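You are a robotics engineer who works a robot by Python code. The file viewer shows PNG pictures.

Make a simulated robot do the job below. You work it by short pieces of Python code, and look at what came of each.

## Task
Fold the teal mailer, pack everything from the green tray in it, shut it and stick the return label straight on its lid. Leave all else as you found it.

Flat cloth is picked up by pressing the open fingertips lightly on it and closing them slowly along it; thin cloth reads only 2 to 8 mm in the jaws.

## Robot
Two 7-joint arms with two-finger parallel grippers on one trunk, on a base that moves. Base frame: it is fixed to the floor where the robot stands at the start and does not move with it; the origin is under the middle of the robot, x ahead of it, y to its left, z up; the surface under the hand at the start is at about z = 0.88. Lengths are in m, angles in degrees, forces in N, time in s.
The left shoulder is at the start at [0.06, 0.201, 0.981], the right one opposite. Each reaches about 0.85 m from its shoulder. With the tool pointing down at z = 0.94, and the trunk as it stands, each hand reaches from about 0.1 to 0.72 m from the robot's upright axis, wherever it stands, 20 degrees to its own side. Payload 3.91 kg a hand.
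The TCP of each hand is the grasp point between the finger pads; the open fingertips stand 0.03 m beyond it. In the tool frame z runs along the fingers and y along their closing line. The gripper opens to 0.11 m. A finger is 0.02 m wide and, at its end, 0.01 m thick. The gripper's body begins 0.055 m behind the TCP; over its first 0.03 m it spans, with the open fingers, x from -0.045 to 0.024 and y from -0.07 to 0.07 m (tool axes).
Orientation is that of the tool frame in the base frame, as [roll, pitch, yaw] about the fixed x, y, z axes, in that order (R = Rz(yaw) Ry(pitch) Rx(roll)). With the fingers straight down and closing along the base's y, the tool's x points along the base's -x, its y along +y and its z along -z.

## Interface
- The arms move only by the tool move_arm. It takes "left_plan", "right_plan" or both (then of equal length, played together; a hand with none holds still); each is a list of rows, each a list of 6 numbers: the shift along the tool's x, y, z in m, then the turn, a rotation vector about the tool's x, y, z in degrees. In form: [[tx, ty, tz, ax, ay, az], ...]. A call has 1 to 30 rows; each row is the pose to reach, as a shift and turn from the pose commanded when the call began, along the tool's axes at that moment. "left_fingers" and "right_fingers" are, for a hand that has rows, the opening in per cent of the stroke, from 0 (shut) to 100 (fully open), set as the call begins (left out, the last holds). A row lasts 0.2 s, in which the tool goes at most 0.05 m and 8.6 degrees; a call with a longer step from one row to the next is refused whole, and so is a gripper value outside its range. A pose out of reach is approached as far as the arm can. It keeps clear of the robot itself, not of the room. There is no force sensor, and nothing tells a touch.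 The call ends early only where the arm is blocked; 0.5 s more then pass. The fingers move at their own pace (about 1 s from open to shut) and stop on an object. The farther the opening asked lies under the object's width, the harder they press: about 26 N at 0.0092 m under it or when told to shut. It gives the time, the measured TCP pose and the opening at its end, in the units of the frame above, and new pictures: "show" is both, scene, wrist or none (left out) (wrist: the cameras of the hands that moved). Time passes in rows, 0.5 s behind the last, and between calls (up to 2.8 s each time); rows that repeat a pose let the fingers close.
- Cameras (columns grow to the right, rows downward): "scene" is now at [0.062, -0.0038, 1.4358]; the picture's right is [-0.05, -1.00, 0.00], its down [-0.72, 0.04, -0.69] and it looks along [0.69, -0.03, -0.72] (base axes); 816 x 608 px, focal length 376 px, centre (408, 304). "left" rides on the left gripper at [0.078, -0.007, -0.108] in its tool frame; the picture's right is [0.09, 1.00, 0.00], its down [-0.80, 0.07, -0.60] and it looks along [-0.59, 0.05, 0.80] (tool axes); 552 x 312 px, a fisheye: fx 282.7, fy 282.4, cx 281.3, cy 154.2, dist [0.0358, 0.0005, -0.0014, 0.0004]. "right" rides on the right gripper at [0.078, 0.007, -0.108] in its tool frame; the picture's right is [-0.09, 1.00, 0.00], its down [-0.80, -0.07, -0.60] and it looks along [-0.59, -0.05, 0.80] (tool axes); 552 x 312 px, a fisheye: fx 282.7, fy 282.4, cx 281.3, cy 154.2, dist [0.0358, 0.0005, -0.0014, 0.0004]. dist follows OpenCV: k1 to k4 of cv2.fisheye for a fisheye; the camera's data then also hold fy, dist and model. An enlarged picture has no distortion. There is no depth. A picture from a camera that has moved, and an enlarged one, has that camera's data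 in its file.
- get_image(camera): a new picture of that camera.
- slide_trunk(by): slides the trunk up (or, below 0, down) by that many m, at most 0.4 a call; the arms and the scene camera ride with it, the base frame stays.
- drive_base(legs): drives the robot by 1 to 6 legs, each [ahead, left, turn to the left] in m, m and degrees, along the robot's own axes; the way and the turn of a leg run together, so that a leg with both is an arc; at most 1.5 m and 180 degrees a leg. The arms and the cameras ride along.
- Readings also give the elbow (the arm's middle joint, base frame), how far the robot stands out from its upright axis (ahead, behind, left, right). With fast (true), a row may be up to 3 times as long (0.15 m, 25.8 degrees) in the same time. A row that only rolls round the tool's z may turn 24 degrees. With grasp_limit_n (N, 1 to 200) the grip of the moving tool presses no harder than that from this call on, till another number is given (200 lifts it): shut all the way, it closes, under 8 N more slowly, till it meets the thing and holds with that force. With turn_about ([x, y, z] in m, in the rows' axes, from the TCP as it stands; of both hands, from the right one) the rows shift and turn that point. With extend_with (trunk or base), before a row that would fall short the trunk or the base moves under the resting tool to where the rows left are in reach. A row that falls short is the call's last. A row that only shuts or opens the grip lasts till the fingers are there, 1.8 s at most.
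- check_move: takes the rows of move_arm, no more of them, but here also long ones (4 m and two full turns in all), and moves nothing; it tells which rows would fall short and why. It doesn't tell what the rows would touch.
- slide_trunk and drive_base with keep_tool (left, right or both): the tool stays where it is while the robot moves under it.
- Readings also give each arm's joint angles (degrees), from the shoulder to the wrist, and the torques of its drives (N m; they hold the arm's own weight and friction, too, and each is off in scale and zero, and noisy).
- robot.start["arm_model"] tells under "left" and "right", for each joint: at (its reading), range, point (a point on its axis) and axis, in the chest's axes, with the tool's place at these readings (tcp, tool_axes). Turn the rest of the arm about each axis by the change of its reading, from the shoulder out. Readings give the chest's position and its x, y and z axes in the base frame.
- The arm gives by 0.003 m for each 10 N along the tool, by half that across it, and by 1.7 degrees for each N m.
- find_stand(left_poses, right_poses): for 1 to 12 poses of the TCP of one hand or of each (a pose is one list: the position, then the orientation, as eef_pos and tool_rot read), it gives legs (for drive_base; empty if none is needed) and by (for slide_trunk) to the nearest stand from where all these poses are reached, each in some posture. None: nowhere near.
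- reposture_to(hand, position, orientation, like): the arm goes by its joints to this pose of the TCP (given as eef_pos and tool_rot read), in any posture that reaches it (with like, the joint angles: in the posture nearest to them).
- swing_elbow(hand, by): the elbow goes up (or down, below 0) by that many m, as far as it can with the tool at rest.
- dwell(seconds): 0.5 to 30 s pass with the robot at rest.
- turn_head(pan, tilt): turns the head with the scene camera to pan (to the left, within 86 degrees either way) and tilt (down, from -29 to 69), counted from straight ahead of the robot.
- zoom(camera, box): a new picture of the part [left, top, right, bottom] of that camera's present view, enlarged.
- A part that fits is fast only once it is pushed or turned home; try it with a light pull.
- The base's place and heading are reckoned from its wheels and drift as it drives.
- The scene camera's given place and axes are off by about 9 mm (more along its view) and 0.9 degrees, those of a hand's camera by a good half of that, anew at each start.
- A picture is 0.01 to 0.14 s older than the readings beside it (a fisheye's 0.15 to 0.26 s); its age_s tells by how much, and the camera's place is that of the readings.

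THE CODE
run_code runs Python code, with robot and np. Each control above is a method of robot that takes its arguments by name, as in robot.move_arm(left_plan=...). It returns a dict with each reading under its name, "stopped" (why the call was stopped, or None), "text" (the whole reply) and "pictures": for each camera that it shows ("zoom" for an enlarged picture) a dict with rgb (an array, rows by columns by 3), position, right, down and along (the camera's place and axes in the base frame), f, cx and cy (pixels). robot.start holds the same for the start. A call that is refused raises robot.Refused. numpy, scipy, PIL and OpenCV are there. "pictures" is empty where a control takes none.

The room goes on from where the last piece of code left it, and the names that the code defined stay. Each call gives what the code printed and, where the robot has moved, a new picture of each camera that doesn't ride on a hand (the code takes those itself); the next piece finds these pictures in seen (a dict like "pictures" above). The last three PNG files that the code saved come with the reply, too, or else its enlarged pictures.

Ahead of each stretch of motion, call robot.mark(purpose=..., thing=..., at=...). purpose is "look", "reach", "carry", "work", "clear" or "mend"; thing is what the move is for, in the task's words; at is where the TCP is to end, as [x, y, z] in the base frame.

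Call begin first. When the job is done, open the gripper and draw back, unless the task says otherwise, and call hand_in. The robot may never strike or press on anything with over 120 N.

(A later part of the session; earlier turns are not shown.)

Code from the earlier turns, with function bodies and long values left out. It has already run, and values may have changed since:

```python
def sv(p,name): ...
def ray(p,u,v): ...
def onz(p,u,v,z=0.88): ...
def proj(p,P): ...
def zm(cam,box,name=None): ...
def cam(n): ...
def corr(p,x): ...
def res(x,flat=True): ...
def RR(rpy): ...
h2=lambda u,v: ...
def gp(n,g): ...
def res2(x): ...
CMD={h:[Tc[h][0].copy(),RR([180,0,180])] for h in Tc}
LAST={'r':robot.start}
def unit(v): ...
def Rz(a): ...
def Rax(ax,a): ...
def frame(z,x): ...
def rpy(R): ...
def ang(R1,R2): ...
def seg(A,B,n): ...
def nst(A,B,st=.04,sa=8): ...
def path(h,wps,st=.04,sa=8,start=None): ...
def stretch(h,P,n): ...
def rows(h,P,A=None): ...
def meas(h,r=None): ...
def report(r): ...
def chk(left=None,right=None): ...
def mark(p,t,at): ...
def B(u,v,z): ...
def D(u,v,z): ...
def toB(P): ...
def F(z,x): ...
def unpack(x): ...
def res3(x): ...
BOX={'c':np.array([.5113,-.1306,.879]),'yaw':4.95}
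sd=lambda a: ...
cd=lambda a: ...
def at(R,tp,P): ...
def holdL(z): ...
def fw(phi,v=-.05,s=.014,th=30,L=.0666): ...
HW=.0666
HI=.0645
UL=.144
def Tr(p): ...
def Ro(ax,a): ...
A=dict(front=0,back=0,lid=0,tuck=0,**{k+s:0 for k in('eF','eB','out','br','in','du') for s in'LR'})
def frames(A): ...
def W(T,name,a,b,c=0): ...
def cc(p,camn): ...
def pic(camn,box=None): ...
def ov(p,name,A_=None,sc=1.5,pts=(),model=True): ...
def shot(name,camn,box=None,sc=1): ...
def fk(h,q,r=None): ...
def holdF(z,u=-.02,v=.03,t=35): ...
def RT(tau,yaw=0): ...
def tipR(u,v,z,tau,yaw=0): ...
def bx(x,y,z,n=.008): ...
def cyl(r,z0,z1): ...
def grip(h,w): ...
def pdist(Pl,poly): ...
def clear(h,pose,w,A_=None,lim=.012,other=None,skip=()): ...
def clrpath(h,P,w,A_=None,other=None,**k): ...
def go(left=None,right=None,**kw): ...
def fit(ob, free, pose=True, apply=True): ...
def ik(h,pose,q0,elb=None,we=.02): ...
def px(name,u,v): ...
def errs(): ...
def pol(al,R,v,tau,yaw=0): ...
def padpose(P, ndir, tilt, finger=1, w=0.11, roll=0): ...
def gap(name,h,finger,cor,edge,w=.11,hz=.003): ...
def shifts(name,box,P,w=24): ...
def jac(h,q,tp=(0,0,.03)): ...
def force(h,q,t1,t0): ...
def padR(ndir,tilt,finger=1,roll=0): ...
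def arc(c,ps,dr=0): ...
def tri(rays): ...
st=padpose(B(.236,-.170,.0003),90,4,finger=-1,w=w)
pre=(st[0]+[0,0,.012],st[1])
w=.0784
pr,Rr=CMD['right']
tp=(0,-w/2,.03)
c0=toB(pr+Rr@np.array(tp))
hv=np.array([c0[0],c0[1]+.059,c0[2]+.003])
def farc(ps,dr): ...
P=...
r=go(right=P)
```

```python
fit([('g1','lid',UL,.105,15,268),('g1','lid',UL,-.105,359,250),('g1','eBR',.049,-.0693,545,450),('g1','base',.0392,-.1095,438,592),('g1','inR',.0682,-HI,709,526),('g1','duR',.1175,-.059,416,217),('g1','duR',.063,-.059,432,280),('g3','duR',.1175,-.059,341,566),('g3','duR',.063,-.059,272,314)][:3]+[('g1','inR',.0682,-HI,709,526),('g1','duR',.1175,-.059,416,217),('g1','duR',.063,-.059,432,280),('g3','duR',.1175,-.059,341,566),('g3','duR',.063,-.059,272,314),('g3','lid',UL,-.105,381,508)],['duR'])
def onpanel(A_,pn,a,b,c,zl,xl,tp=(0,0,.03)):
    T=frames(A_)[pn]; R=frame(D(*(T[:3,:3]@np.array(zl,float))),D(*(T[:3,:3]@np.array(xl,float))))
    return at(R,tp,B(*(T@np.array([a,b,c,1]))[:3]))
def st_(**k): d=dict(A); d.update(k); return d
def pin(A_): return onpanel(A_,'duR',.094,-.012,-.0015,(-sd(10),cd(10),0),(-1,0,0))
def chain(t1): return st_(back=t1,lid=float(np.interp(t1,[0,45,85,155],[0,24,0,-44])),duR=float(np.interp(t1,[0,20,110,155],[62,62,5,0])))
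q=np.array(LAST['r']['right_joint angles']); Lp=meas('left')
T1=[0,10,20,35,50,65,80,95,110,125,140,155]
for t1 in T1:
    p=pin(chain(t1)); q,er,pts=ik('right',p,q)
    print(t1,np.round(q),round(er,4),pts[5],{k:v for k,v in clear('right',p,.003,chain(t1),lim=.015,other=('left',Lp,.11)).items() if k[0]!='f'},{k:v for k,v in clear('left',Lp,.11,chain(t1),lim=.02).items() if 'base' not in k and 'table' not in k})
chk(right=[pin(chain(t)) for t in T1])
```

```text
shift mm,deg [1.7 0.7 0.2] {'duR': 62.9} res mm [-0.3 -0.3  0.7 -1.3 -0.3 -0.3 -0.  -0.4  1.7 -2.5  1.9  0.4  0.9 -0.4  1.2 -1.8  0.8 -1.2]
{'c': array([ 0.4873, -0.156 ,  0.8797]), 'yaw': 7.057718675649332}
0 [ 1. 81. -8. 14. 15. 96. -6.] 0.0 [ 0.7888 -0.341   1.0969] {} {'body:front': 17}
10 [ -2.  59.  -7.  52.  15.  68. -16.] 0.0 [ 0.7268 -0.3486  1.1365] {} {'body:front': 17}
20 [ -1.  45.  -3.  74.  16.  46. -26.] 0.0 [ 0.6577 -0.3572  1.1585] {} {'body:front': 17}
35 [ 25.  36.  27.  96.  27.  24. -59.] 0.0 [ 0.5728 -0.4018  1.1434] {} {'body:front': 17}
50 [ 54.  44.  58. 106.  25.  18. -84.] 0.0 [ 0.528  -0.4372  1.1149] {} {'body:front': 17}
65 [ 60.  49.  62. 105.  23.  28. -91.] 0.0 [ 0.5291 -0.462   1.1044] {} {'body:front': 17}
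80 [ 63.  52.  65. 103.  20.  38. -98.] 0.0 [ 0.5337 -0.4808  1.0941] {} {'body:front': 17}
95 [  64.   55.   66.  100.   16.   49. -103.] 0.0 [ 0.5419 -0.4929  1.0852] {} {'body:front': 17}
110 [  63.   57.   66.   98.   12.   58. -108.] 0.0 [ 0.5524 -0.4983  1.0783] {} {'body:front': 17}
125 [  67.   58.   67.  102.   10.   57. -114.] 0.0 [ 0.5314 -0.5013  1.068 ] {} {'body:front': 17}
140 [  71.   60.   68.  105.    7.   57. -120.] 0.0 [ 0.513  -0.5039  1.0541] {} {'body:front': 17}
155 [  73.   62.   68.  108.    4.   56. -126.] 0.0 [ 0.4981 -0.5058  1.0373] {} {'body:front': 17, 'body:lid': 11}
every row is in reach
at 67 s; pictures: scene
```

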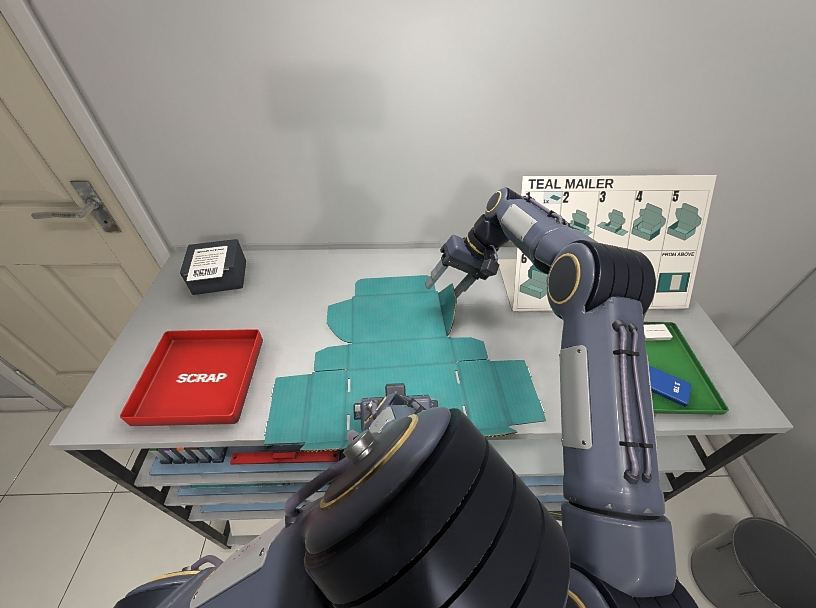

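```python
def pin(A_,b=.012): return onpanel(A_,'duR',.094,-b,-.0015,(-sd(8),cd(8),0),(-1,0,0))
A0=st_(duR=61)
P=path('right',[pin(A0,.04),pin(A0)],st=.012)
mark('reach','teal mailer',P[-1][0])
r=go(right=P,rf=12,grasp_limit_n=200,quiet=True)
r=go(right=[P[-1]],rf=0); errs()
shot('g3','right',[130,20,400,220],1.5); shot('g1','scene',[300,230,550,420])
```

```text
left pos [ 0.4546 -0.1407  0.9133] err mm [-1.3 -0.6 13.7] rot err [ 0.1 -1.5  0.7] w 0.1101 q [-83.9, 61.0, -47.6, 127.0, 9.3, -3.5, 42.6]
right pos [ 0.738  -0.2511  0.9183] err mm [-2.9  1.  -0.2] rot err [0.3 0.1 0. ] w 0.0023 q [0.9, 75.2, -7.5, 26.1, 15.4, 88.5, -7.4]
left cam err [-0.9 -0.1 14. ] torq [2.45, -2.15, 5.04, 1.57, -0.21, 1.83, 0.11]
right cam err [-3.9  1.7  0.9] torq [-4.88, -21.27, 0.72, -6.88, 0.05, 0.08, -0.19]
at 70 s; pictures: scene, g3.png, g1.png
```

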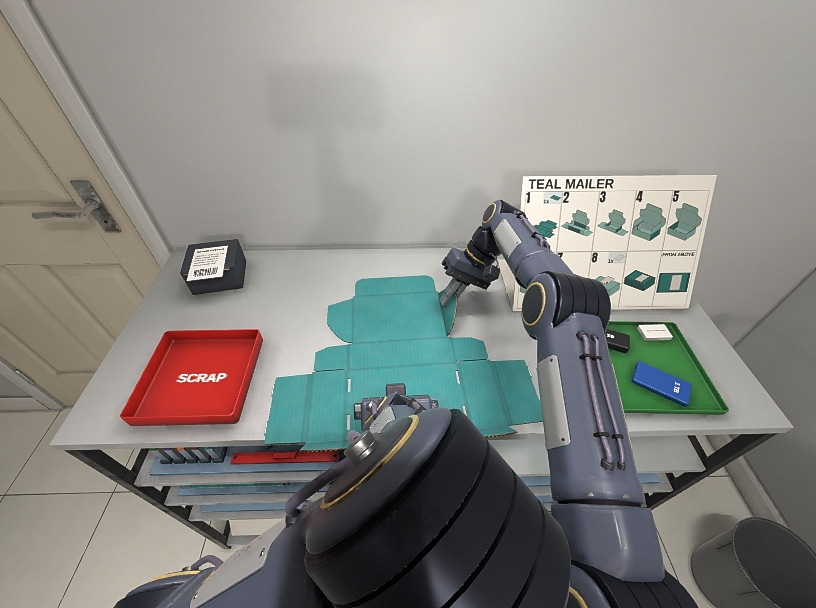

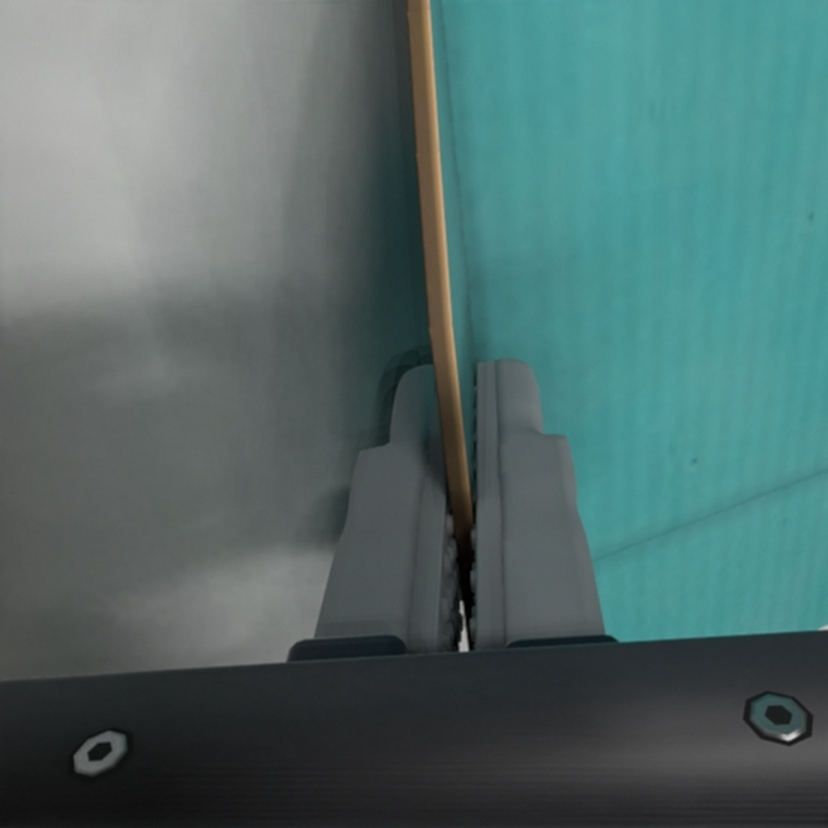

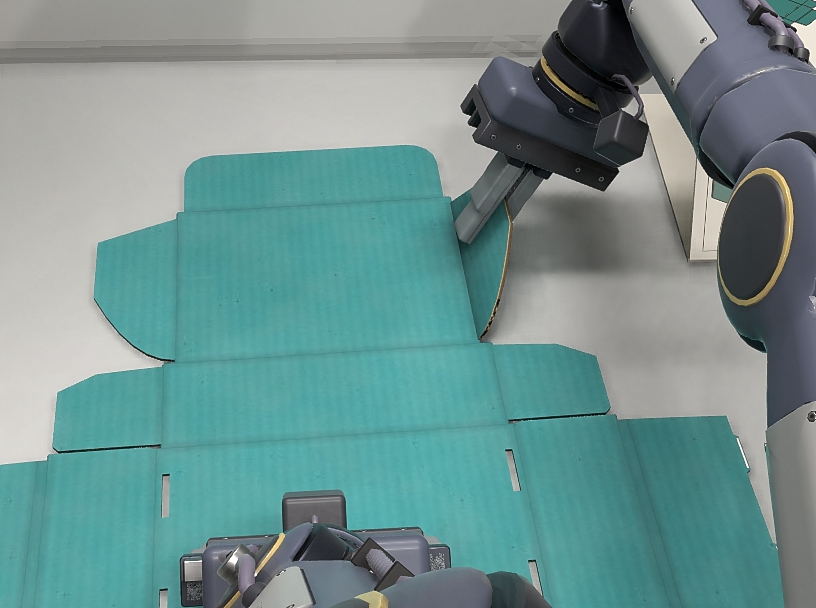

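```python
CMD['right'][0]=CMD['right'][0]+np.array([-.0022,.0003,.0004])
fit([('g1','lid',UL,.105,177,212),('g1','lid',UL,-.105,449,197),('g1','duL',.1175,.059,97,243),('g1','duL',.063,.059,94,298),('g1','eBR',.049,-.0693,596,355),('g1','eBL',.049,.0693,57,392),('g1','base',.0392,-.1095,513,470),('g1','base',.0392,.1095,165,496),('g1','inR',.0682,-HI,726,416)],[])
def TW(A_,pn):
    T=np.eye(4); T[:3,:3]=Rz(BOX['yaw']); T[:3,3]=BOX['c']; return T@frames(A_)[pn]
def asT(p): T=np.eye(4); T[:3,:3]=p[1]; T[:3,3]=p[0]; return T
def unT(T): return (T[:3,3].copy(),T[:3,:3].copy())
A['duR']=61; G=np.linalg.inv(TW(A,'duR'))@asT(CMD['right']); print(G@[0,0,.03,1])
def chain(t1): return st_(back=t1,lid=float(np.interp(t1,[0,45,85,155],[0,24,0,-44])),duR=float(np.interp(t1,[0,20,110,155],[61,61,5,0])))
P=[unT(TW(chain(t),'duR')@G) for t in(2,6,11,16,21,26,31,36,41,46,53,60,67,74,80)]
mark('work','teal mailer',P[-1][0])
r=go(right=P); errs(); A.update(chain(80))
ov(pic('scene',[270,150,590,440]),'o2',sc=1.3); ov(pic('right',[0,0,552,312]),'o1')
```

```text
shift mm,deg [-1.2 -0.4  0.2] {} res mm [ 0.1  0.5  1.  -0.3 -0.1 -0.3 -1.1  0.3  0.2  0.5 -0.1  0.2 -0.1 -0.3 -0.  -0.5  0.3 -0.4]
{'c': array([ 0.4861, -0.1565,  0.8797]), 'yaw': 7.212015598590952}
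[ 0.0928 -0.0122 -0.0011  1.    ]
left pos [ 0.4549 -0.1409  0.9133] err mm [-1.  -0.8 13.7] rot err [ 0.1 -1.5  0.7] w 0.1101 q [-83.8, 61.0, -47.6, 127.1, 9.3, -3.7, 42.6]
right pos [ 0.5876 -0.2903  1.0463] err mm [ 1.4 -1.5 -0.2] rot err [ 0.5 -0.2 -0.6] w 0.0023 q [59.1, 47.5, 55.3, 103.6, 36.5, 42.0, -112.5]
left cam err [-0.7 -0.3 13.9] torq [1.83, -2.02, 5.53, 1.28, -0.24, 1.89, 0.11]
right cam err [ 1.6 -1.3  0.2] torq [-2.96, -15.7, 7.34, -3.55, 0.87, 1.34, -0.14]
at 73 s; pictures: scene, o2.png, o1.png
```

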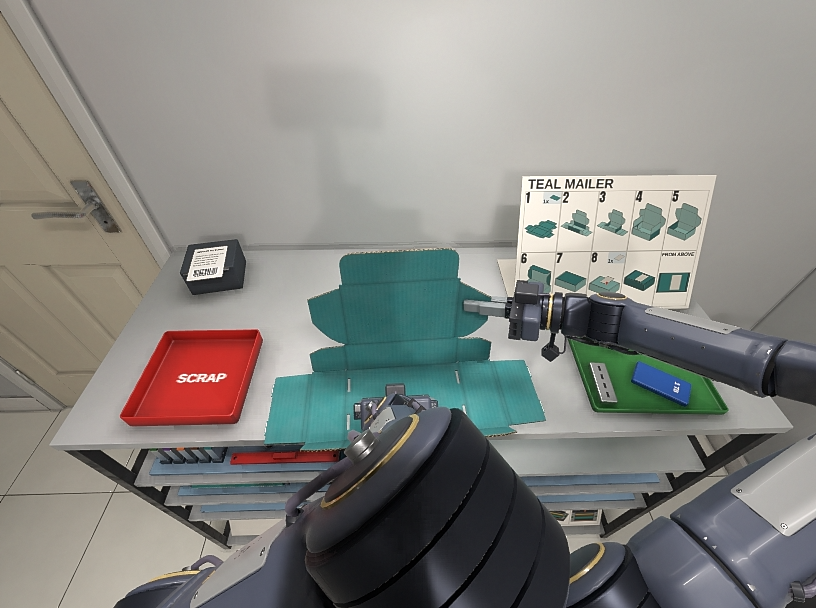

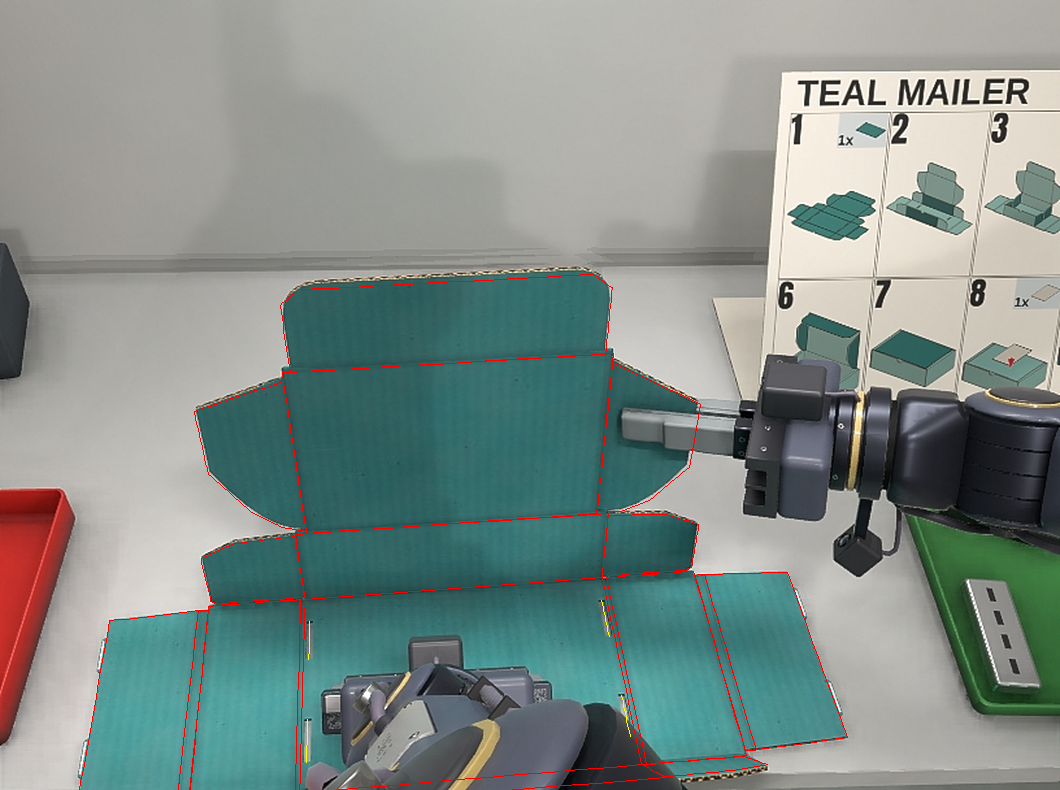

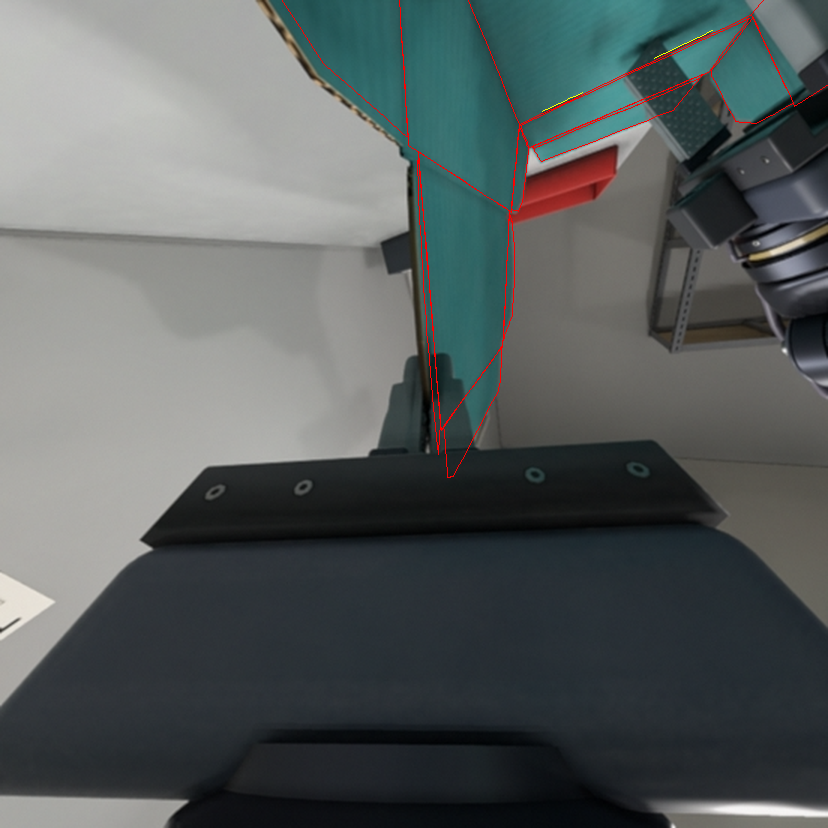

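```python
P=[unT(TW(chain(t),'duR')@G) for t in(88,97,106,115,125)]
mark('work','teal mailer',P[-1][0])
r=go(right=P); errs(); A.update(chain(125))
ov(pic('scene',[270,150,590,440]),'o2',sc=1.3); ov(pic('right',[0,0,552,312]),'o1')
```

```text
left pos [ 0.4547 -0.141   0.9133] err mm [-1.2 -0.9 13.7] rot err [ 0.1 -1.8  0.5] w 0.1101 q [-83.6, 61.1, -47.6, 127.1, 9.3, -3.9, 42.5]
right pos [ 0.5231 -0.3006  1.0356] err mm [-0.2 -0.7  3. ] rot err [ 0.4 -1.6 -0.8] w 0.0042 q [63.2, 51.7, 57.1, 102.3, 23.6, 60.3, -127.4]
left cam err [-0.8  0.4 14.2] torq [1.57, -2.89, 6.01, 1.96, -0.28, 1.94, 0.14]
right cam err [ 0.1 -1.7  5. ] torq [-2.07, -12.93, 2.67, -0.28, -0.84, 0.05, 0.32]
at 75 s; pictures: scene, o2.png, o1.png
```

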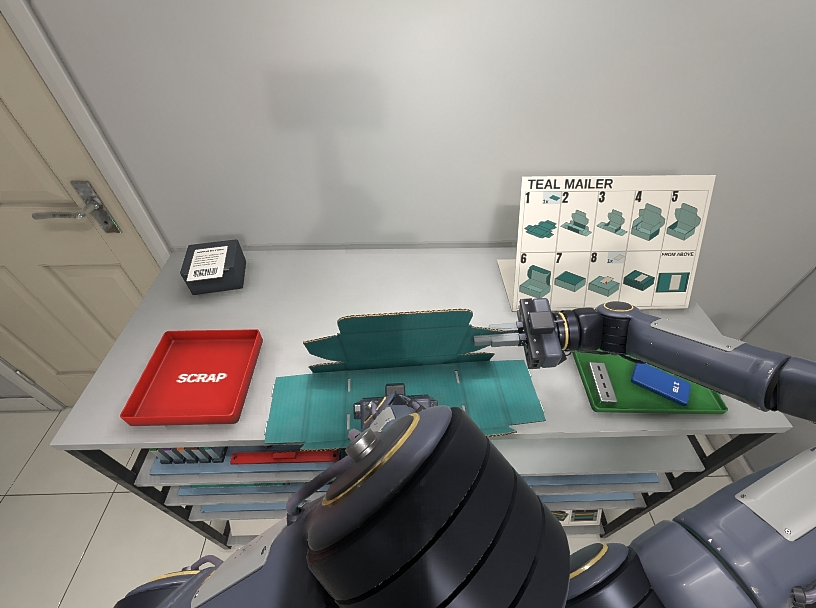

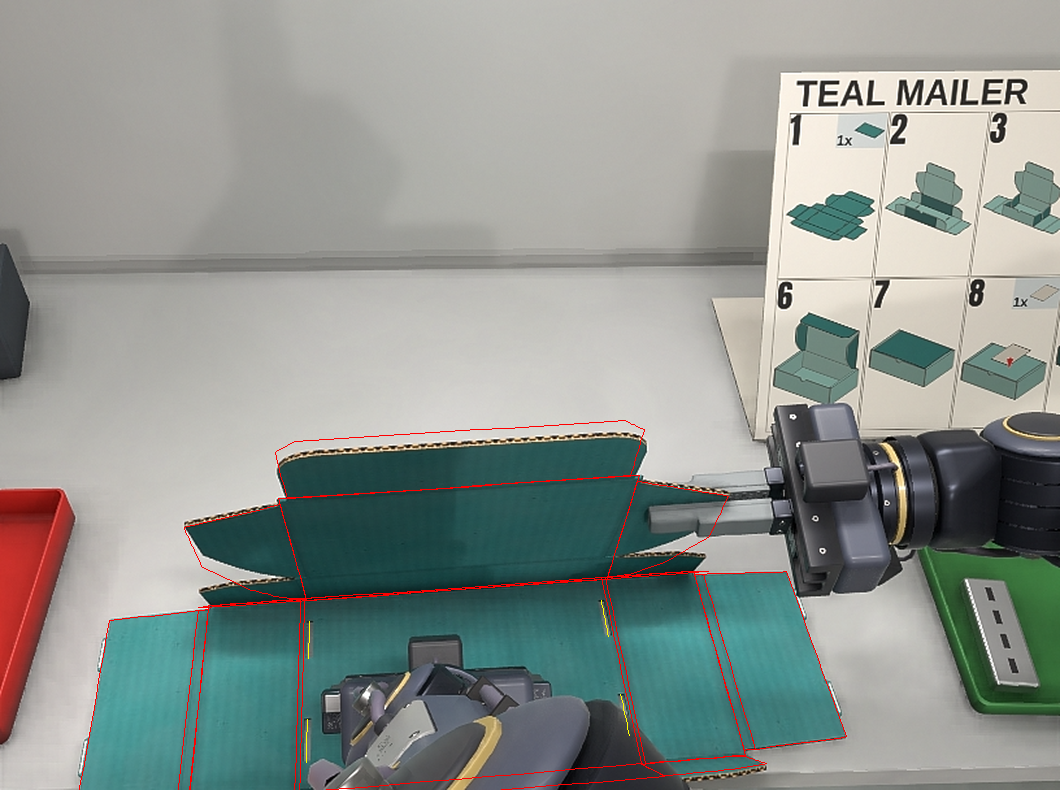

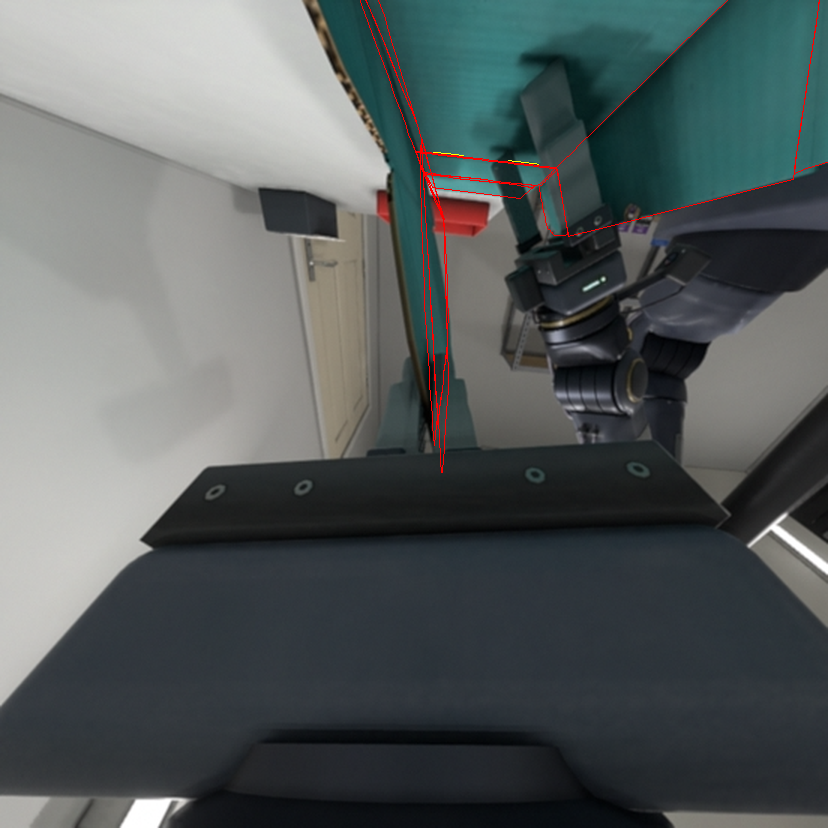

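```python
shot('g1','scene',[270,270,550,420],1.3); shot('g3','right',[0,0,552,312],1.5); shot('g2','left',[0,0,552,312],1.5)
```

```text
at 75 s; pictures: g1.png, g3.png, g2.png
```

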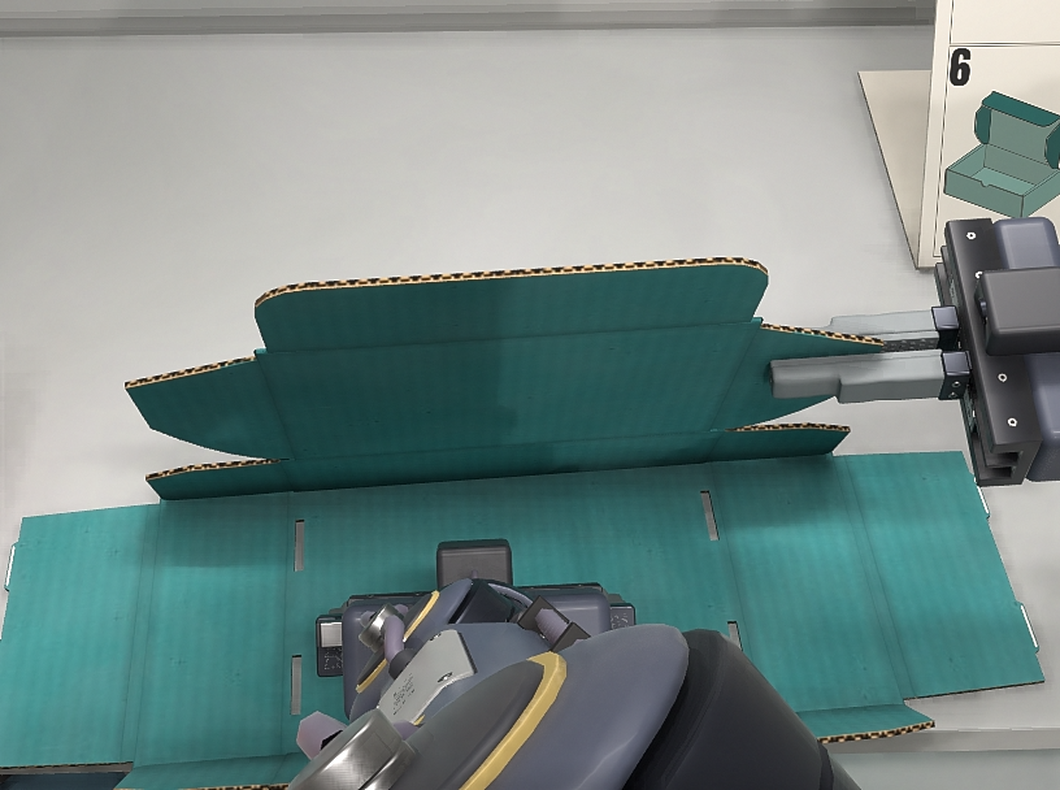

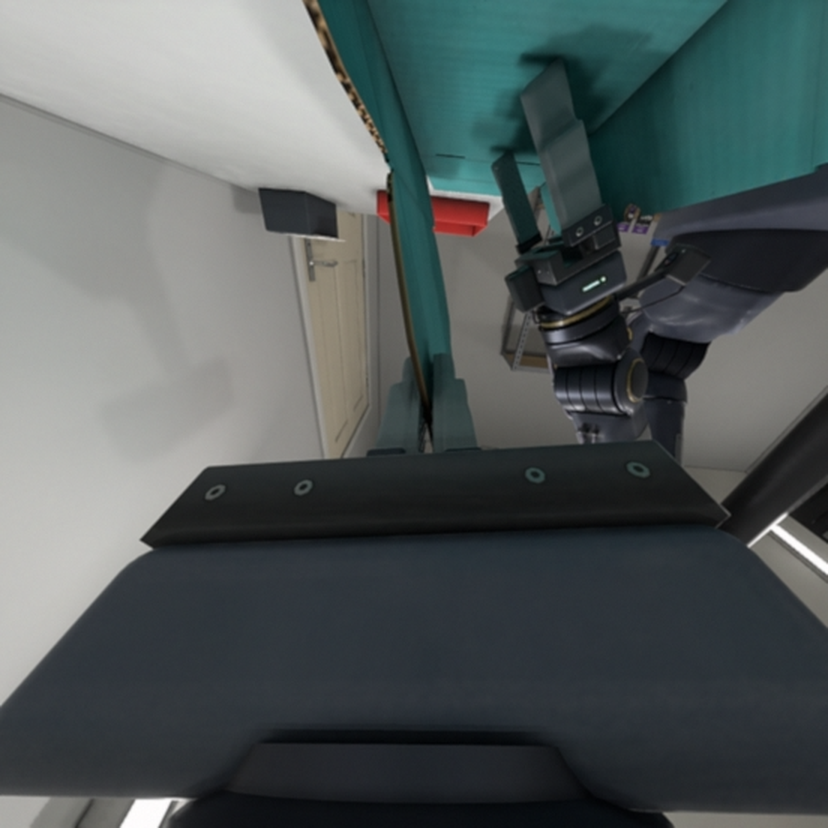

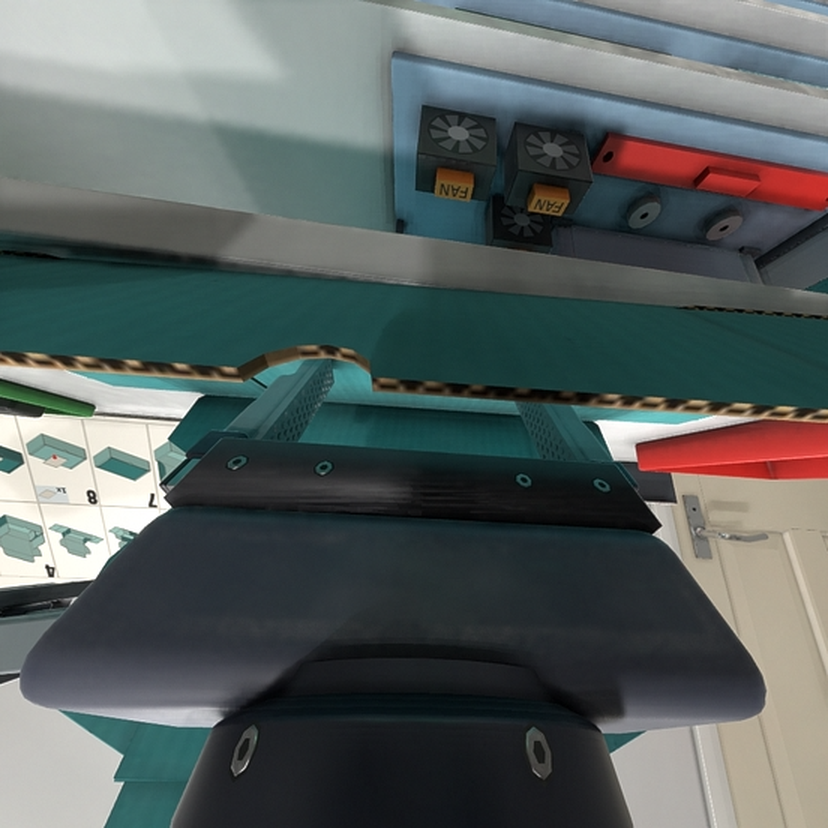

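```python
fit([('g1','lid',UL,.105,256,353),('g1','lid',UL,-.105,762,322),('g1','duL',.1175,.059,126,387),('g1','eBR',.049,-.0693,850,431),('g1','eBL',.049,.0693,147,480),('g1','base',.0392,-.1095,710,516),('g1','base',.0392,.1095,299,546),('g1','base',-.0392,.1095,296,686),('g1','inR',.0682,-HI,962,451),('g1','inR',-.0682,-HI,1044,679),('g1','inL',.0682,HI,22,518),('g1','back',HW,.1134,279,462),('g1','eFR',-.049,-.0693,934,720),('g3','back',HW,-.1134,391,168)],['back','lid','front'])
```

```text
shift mm,deg [-1.   0.  -0.1] {'back': 111.1, 'lid': -3.8, 'front': 59.2} res mm [ -0.8   0.5  -0.7  -0.2  -1.7  -0.3   0.3  -0.7  -1.6  -0.6  -0.    0.6  -0.4   0.6  -0.6   0.7   0.5   1.3   1.    2.4  -0.7   1.2  -0.9  -0.4   0.3  -0.
  -3.  -10. ]
{'c': array([ 0.4851, -0.1564,  0.8797]), 'yaw': 7.125178414460288}
at 75 s; pictures: none, as the robot has not moved
```

```python
def straight(t1,tw=6,du=None,dr=-.0012):
    A_=st_(back=t1,lid=0,duR=0 if du is None else du); T=TW(A_,'duR')@G; Pp=T@np.array([0,0,.03,1])
    R=Rax(D(0,1,0),tw)@T[:3,:3]; d=D(cd(t1),0,sd(t1))
    return at(R,(0,0,.03),Pp[:3]+d*dr)
print(toB(CMD['right'][0]),toB(straight(109,du=3.3)[0]),ang(CMD['right'][1],straight(109,du=3.3)[1]))
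def holdW(z,side=1,u=0.0,v=.222,t=12): return at(F((0,-side*sd(t),-cd(t)),(0,side,0)),(.01,0,.03),B(u,side*v,z))
Lp=holdW(.003)
for t1 in(120,130,140,148,152,156):
    A_=st_(back=t1,lid=0,duR=0)
    print(t1,{k:v for k,v in clear('right',straight(t1),.004,A_,lim=.015).items() if 'duR' not in k and 'lid' not in k},{k:v for k,v in clear('left',Lp,.09,A_,lim=.02).items() if k[0]!='f'},{k:v for k,v in clear('left',meas('left'),.11,A_,lim=.02).items() if 'base' not in k and 'table' not in k})
pl,Rl=CMD['left']
w1=(pl+D(-.01,0,.04),Rl); w2=(pl+D(-.035,.05,.10),Rl); w3=(holdW(.11)[0]+D(-.035,-.01,0),seg((pl,Rl),holdW(0),10)[6][1])
PL=path('left',[w1,w2,w3,holdW(.03)])+[holdW(.012),holdW(.003),holdW(-.006)]
clrpath('left',PL,.1,st_(back=120,lid=0,duR=0)); print(len(PL)); chk(PL,[straight(120)]*len(PL))
```

```text
[ 0.0201 -0.1471  0.1529] [ 0.0213 -0.147   0.1564] 3.1433303335619094
120 {} {} {'body:front': 19}
130 {} {} {'body:front': 19, 'body:lid': 6, 'wrist:lid': 13, 'wrist:tuck': 0}
140 {} {} {'f+:lid': 14, 'f+:duL': 18, 'f-:lid': 16, 'body:front': 19, 'body:lid': 0, 'body:tuck': 4, 'body:duL': 19, 'wrist:lid': 3, 'wrist:tuck': 0}
148 {'cam:inR': 9, 'cam:table': 12} {} {'f+:lid': 0, 'f+:duL': 12, 'f-:lid': 0, 'body:front': 19, 'body:lid': 0, 'body:tuck': 0, 'body:duL': 19, 'wrist:lid': 11, 'wrist:tuck': 0, 'cam:tuck': 13}
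152 {'cam:inR': 5, 'cam:table': 6} {} {'f+:lid': 0, 'f+:duL': 12, 'f-:lid': 0, 'body:front': 19, 'body:lid': 0, 'body:tuck': 0, 'body:duL': 19, 'wrist:lid': 16, 'wrist:tuck': 0, 'cam:tuck': 0}
156 {'body:table': 5, 'cam:inR': 3, 'cam:table': 0} {} {'f+:lid': 0, 'f+:duL': 12, 'f-:lid': 0, 'body:front': 19, 'body:lid': 0, 'body:tuck': 5, 'body:duL': 19, 'wrist:tuck': 8, 'cam:tuck': 0}
left 0 {'f+:base': 7, 'f+:table': 10, 'f-:base': 7, 'f-:table': 10}
left 5 {'body:tuck': 10}
left 6 {'body:tuck': 6}
left 7 {'body:tuck': 7}
left 17 {'f+:inL': 9, 'f-:inL': 9}
left 18 {'f+:brL': 11, 'f+:inL': 0, 'f+:table': 3, 'f-:brL': 11, 'f-:inL': 0, 'f-:table': 3}
left 19 {'f+:brL': 10, 'f+:inL': 0, 'f+:table': -6, 'f-:brL': 10, 'f-:inL': 0, 'f-:table': -6}
20
every row is in reach
at 75 s; pictures: scene
```

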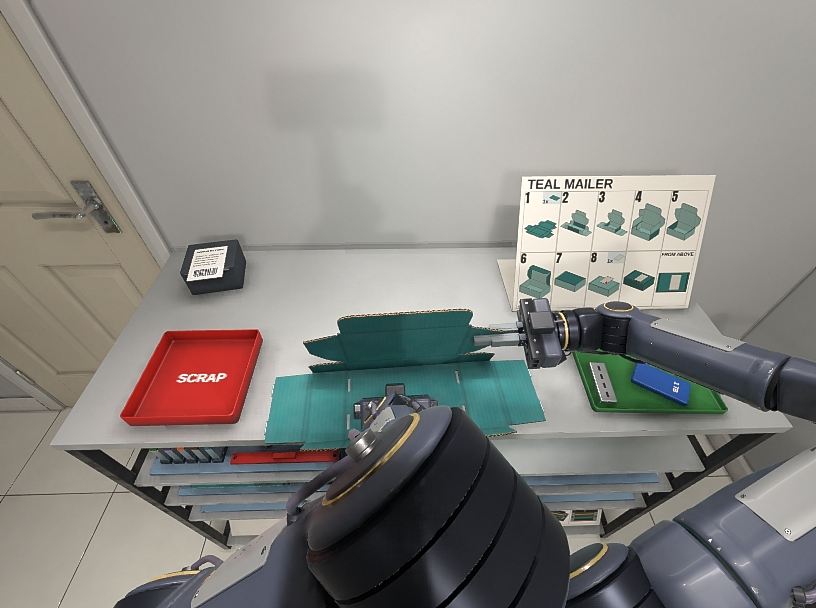

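```python
PL=path('left',[w1,w2,w3,holdW(.03,u=.005)])+[holdW(z,u=.005) for z in(.012,.003,-.006)]
PR=[straight(112,du=3,dr=-.0025),straight(115,du=2,dr=-.0022)]; PR+=[PR[-1]]*(len(PL)-2)
mark('reach','teal mailer',PL[-1][0])
r=go(PL,PR,lf=82); errs(); A.update(back=115,lid=0,duR=2)
ov(pic('scene',[250,220,570,460]),'o2',sc=1.3); ov(pic('right',[0,0,552,312]),'o1')
```

```text
left pos [0.4605 0.0615 0.9141] err mm [-2.4  0.6  9. ] rot err [-0.2 -0.1  0.2] w 0.0902 q [-16.3, 31.6, -25.7, 114.3, 9.2, 35.7, -101.2]
right pos [ 0.5109 -0.3028  1.0321] err mm [ 0.8 -1.4  3. ] rot err [ 0.1 -1.4 -0.3] w 0.0027 q [66.2, 52.9, 59.6, 104.6, 21.1, 59.3, -135.7]
left cam err [-1.2  0.  11.1] torq [-1.96, -3.06, 0.54, -1.59, -0.17, -1.1, 0.15]
right cam err [-0.6 -1.   3.8] torq [-2.47, -12.74, 2.85, -0.96, -0.47, 0.29, 0.34]
at 80 s; pictures: scene, o2.png, o1.png
```

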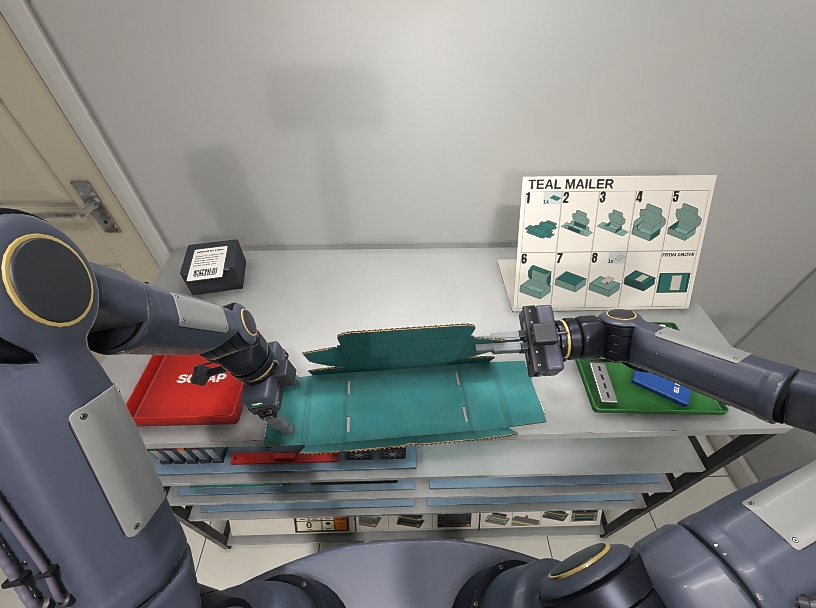

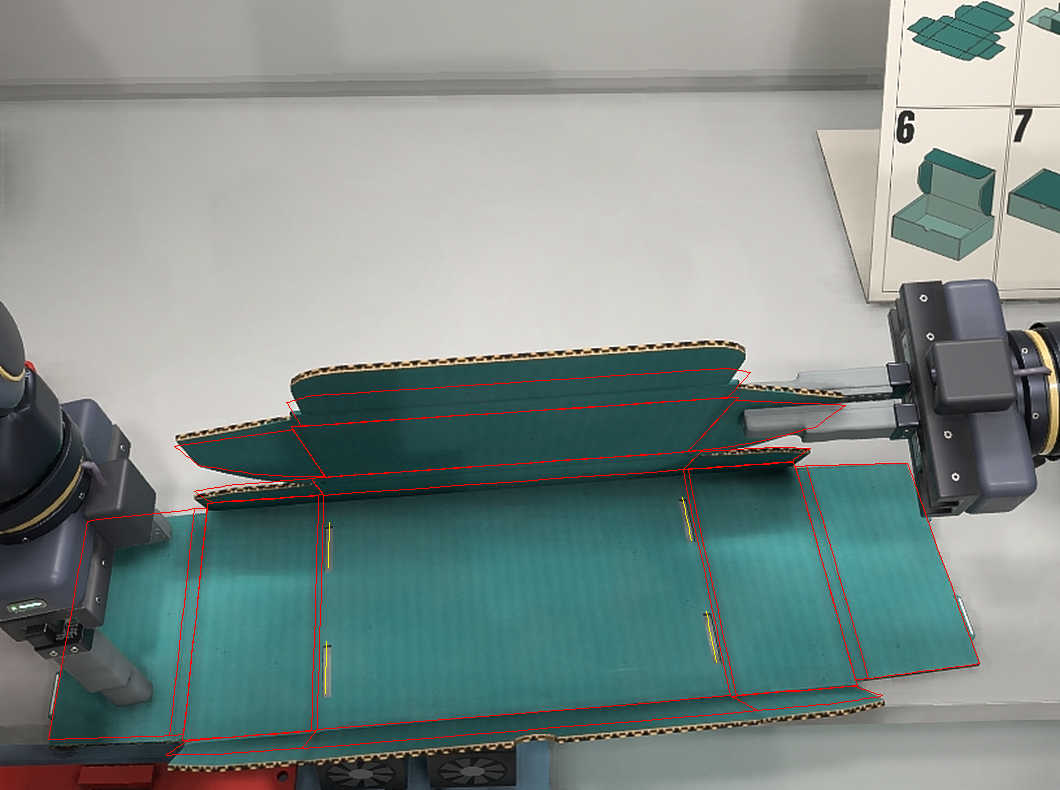

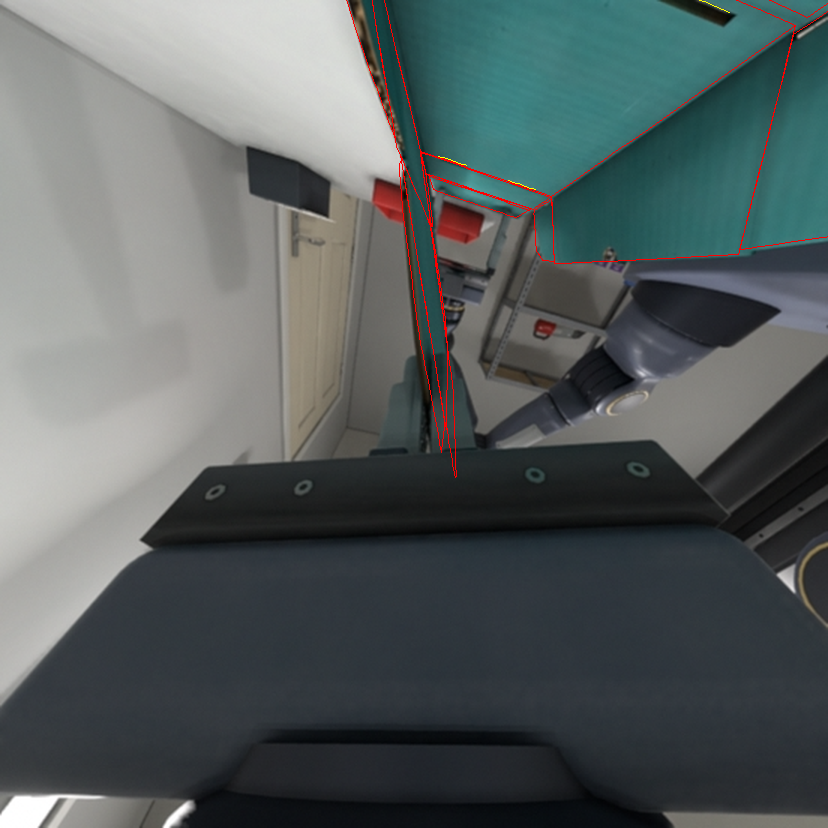

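```python
P=[straight(t,tw=3,du=d,dr=-.0015) for t,d in[(121,1),(128,0),(135,-1),(142,-2),(149,-4),(155,-5)]]
print(clear('right',P[-1],.004,st_(back=155,lid=0,duR=-5),lim=.015))
mark('work','teal mailer',P[-1][0])
r=go(right=P); errs(); A.update(back=155,lid=0,duR=-5)
ov(pic('scene',[250,280,570,520]),'o2',sc=1.3); shot('g2','left',[0,0,552,312],1.5); ov(pic('right',[0,0,552,312]),'o1')
```

```text
{'f+:lid': 11, 'f+:duR': 0, 'f-:lid': 11, 'f-:duR': 0}
left pos [0.4605 0.0614 0.914 ] err mm [-2.4  0.5  8.9] rot err [-0.1 -0.1  0.2] w 0.0902 q [-17.5, 31.8, -27.0, 114.2, 10.2, 35.9, -102.0]
right pos [ 0.4365 -0.3117  0.9593] err mm [ 2.4 -1.   3.6] rot err [ 1.  -1.3 -1. ] w 0.0051 q [85.6, 73.5, 71.1, 116.5, -9.7, 52.9, -165.9]
left cam err [-1.1  0.1 11. ] torq [-1.31, -3.07, 1.09, -1.79, 0.11, -1.21, 0.09]
right cam err [ 0.8 -1.4  5.1] torq [-1.33, -13.31, 2.75, 1.08, -0.71, 1.01, 0.35]
at 84 s; pictures: scene, o2.png, g2.png, o1.png
```

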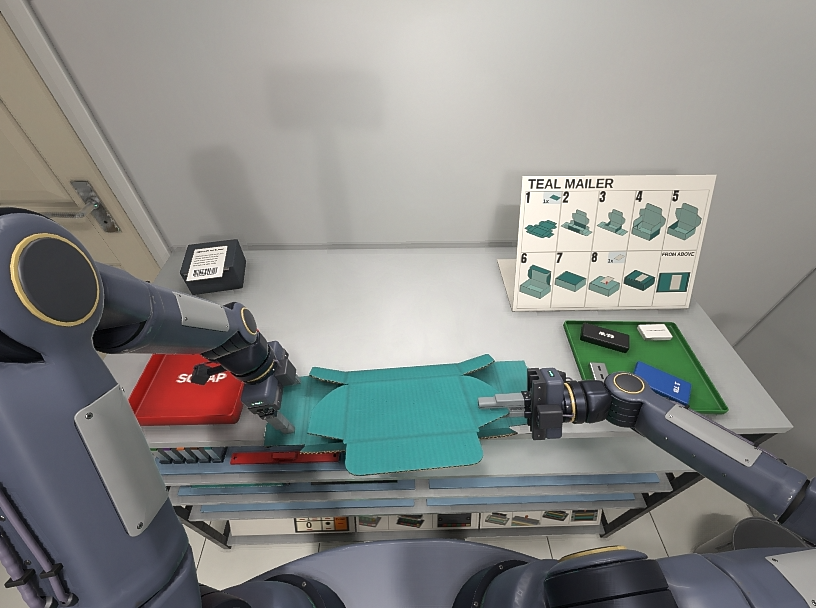

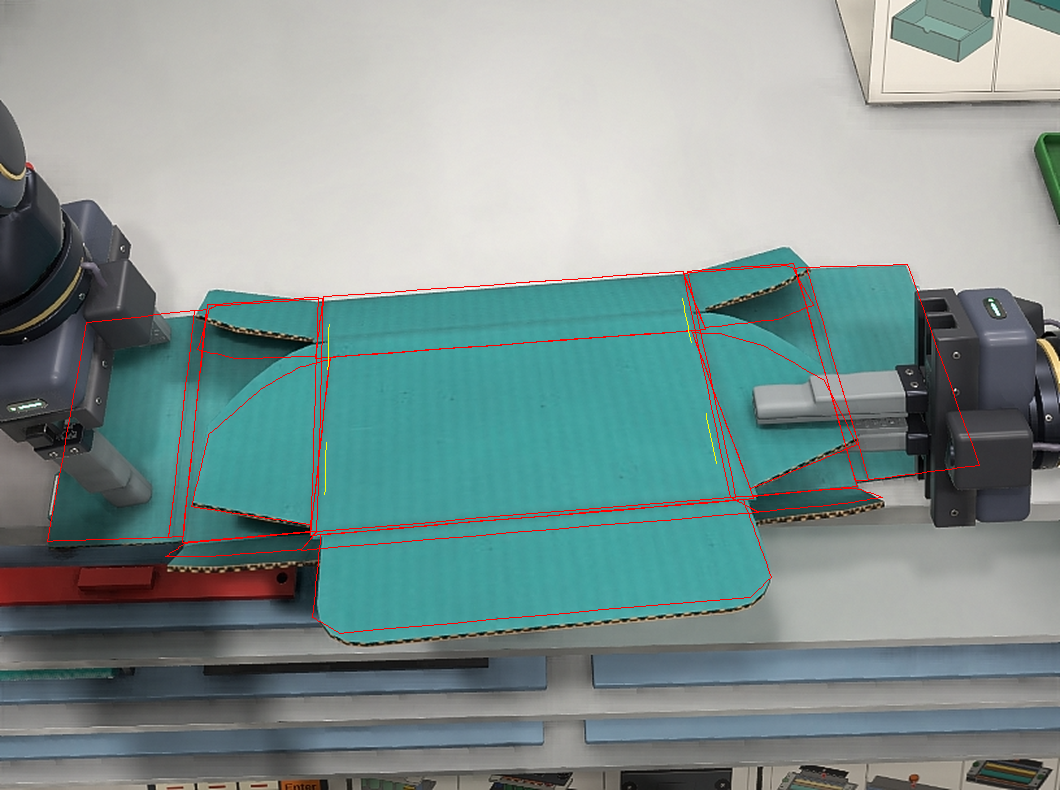

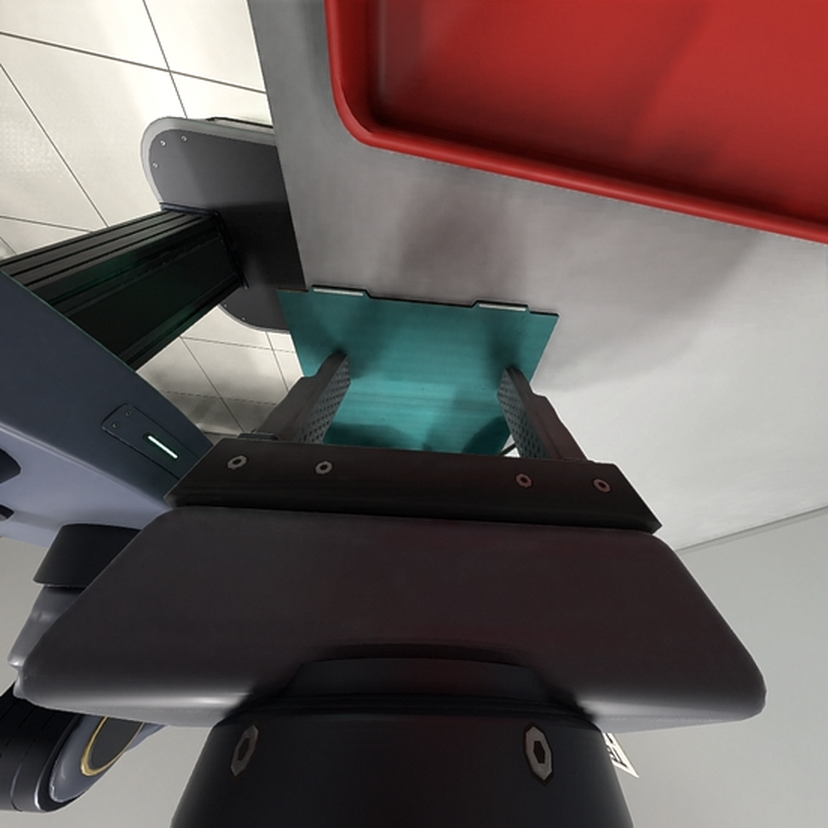

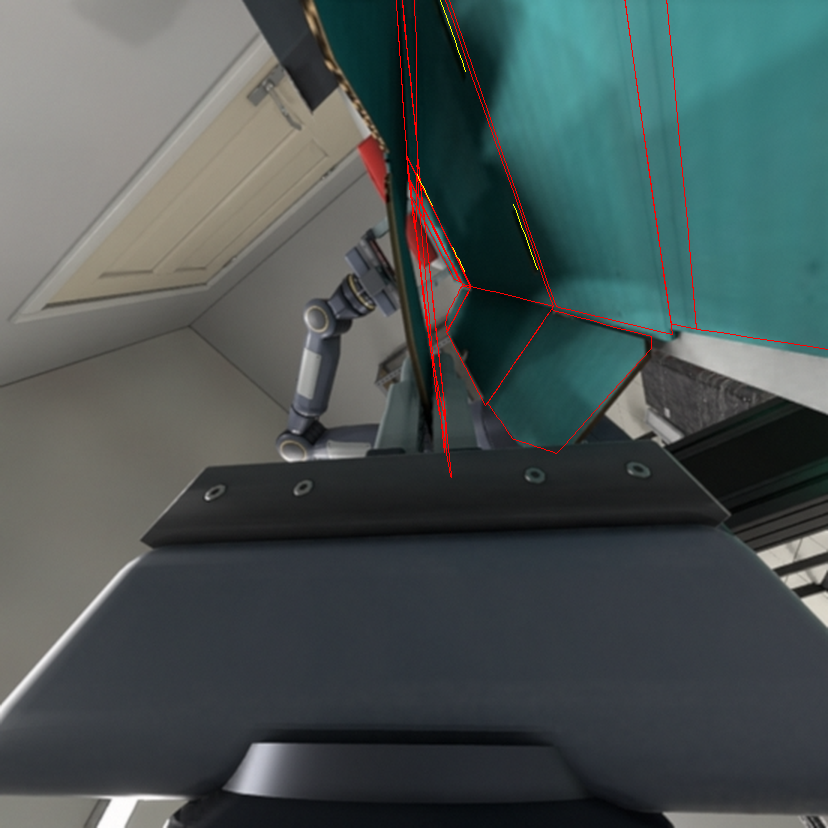

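```python
shot('g1','scene',[250,280,570,520],1.3); shot('g3','right',[0,0,552,312],1.5)
fit([('g1','back',HW,-.1134,703,312,-.003),('g1','back',HW,.1134,314,341,-.003),('g3','back',HW,-.1134,386,153,-.003),('g1','duL',.1175,.059,193,504,-.003),('g1','duR',.1175,-.059,857,437,-.003),('g1','eBR',.049,-.0693,808,270,-.003),('g1','eBL',.049,.0693,195,314,-.003),('g1','inR',.0682,-HI,907,264),('g1','inL',-.0682,HI,48,546),('g1','eFL',-.049,.0693,167,566),('g1','eFR',-.049,-.0693,884,503)],['back','lid','eBR','eBL','front'],apply=False)
```

```text
shift mm,deg [-1.8  0.1  0.3] {'back': 146.2, 'lid': 13.0, 'eBR': -11.2, 'eBL': -12.2, 'front': 56.9} res mm [ 1.5 -0.6 -0.9  0.2  0.5 -1.5 -1.3 -0.4  0.4  0.7  1.3 -0.3  0.4  0.1 -0.5  0.8 -0.6  0.7 -0.8  0.2  0.1 -0.2]
at 84 s; pictures: g1.png, g3.png
```

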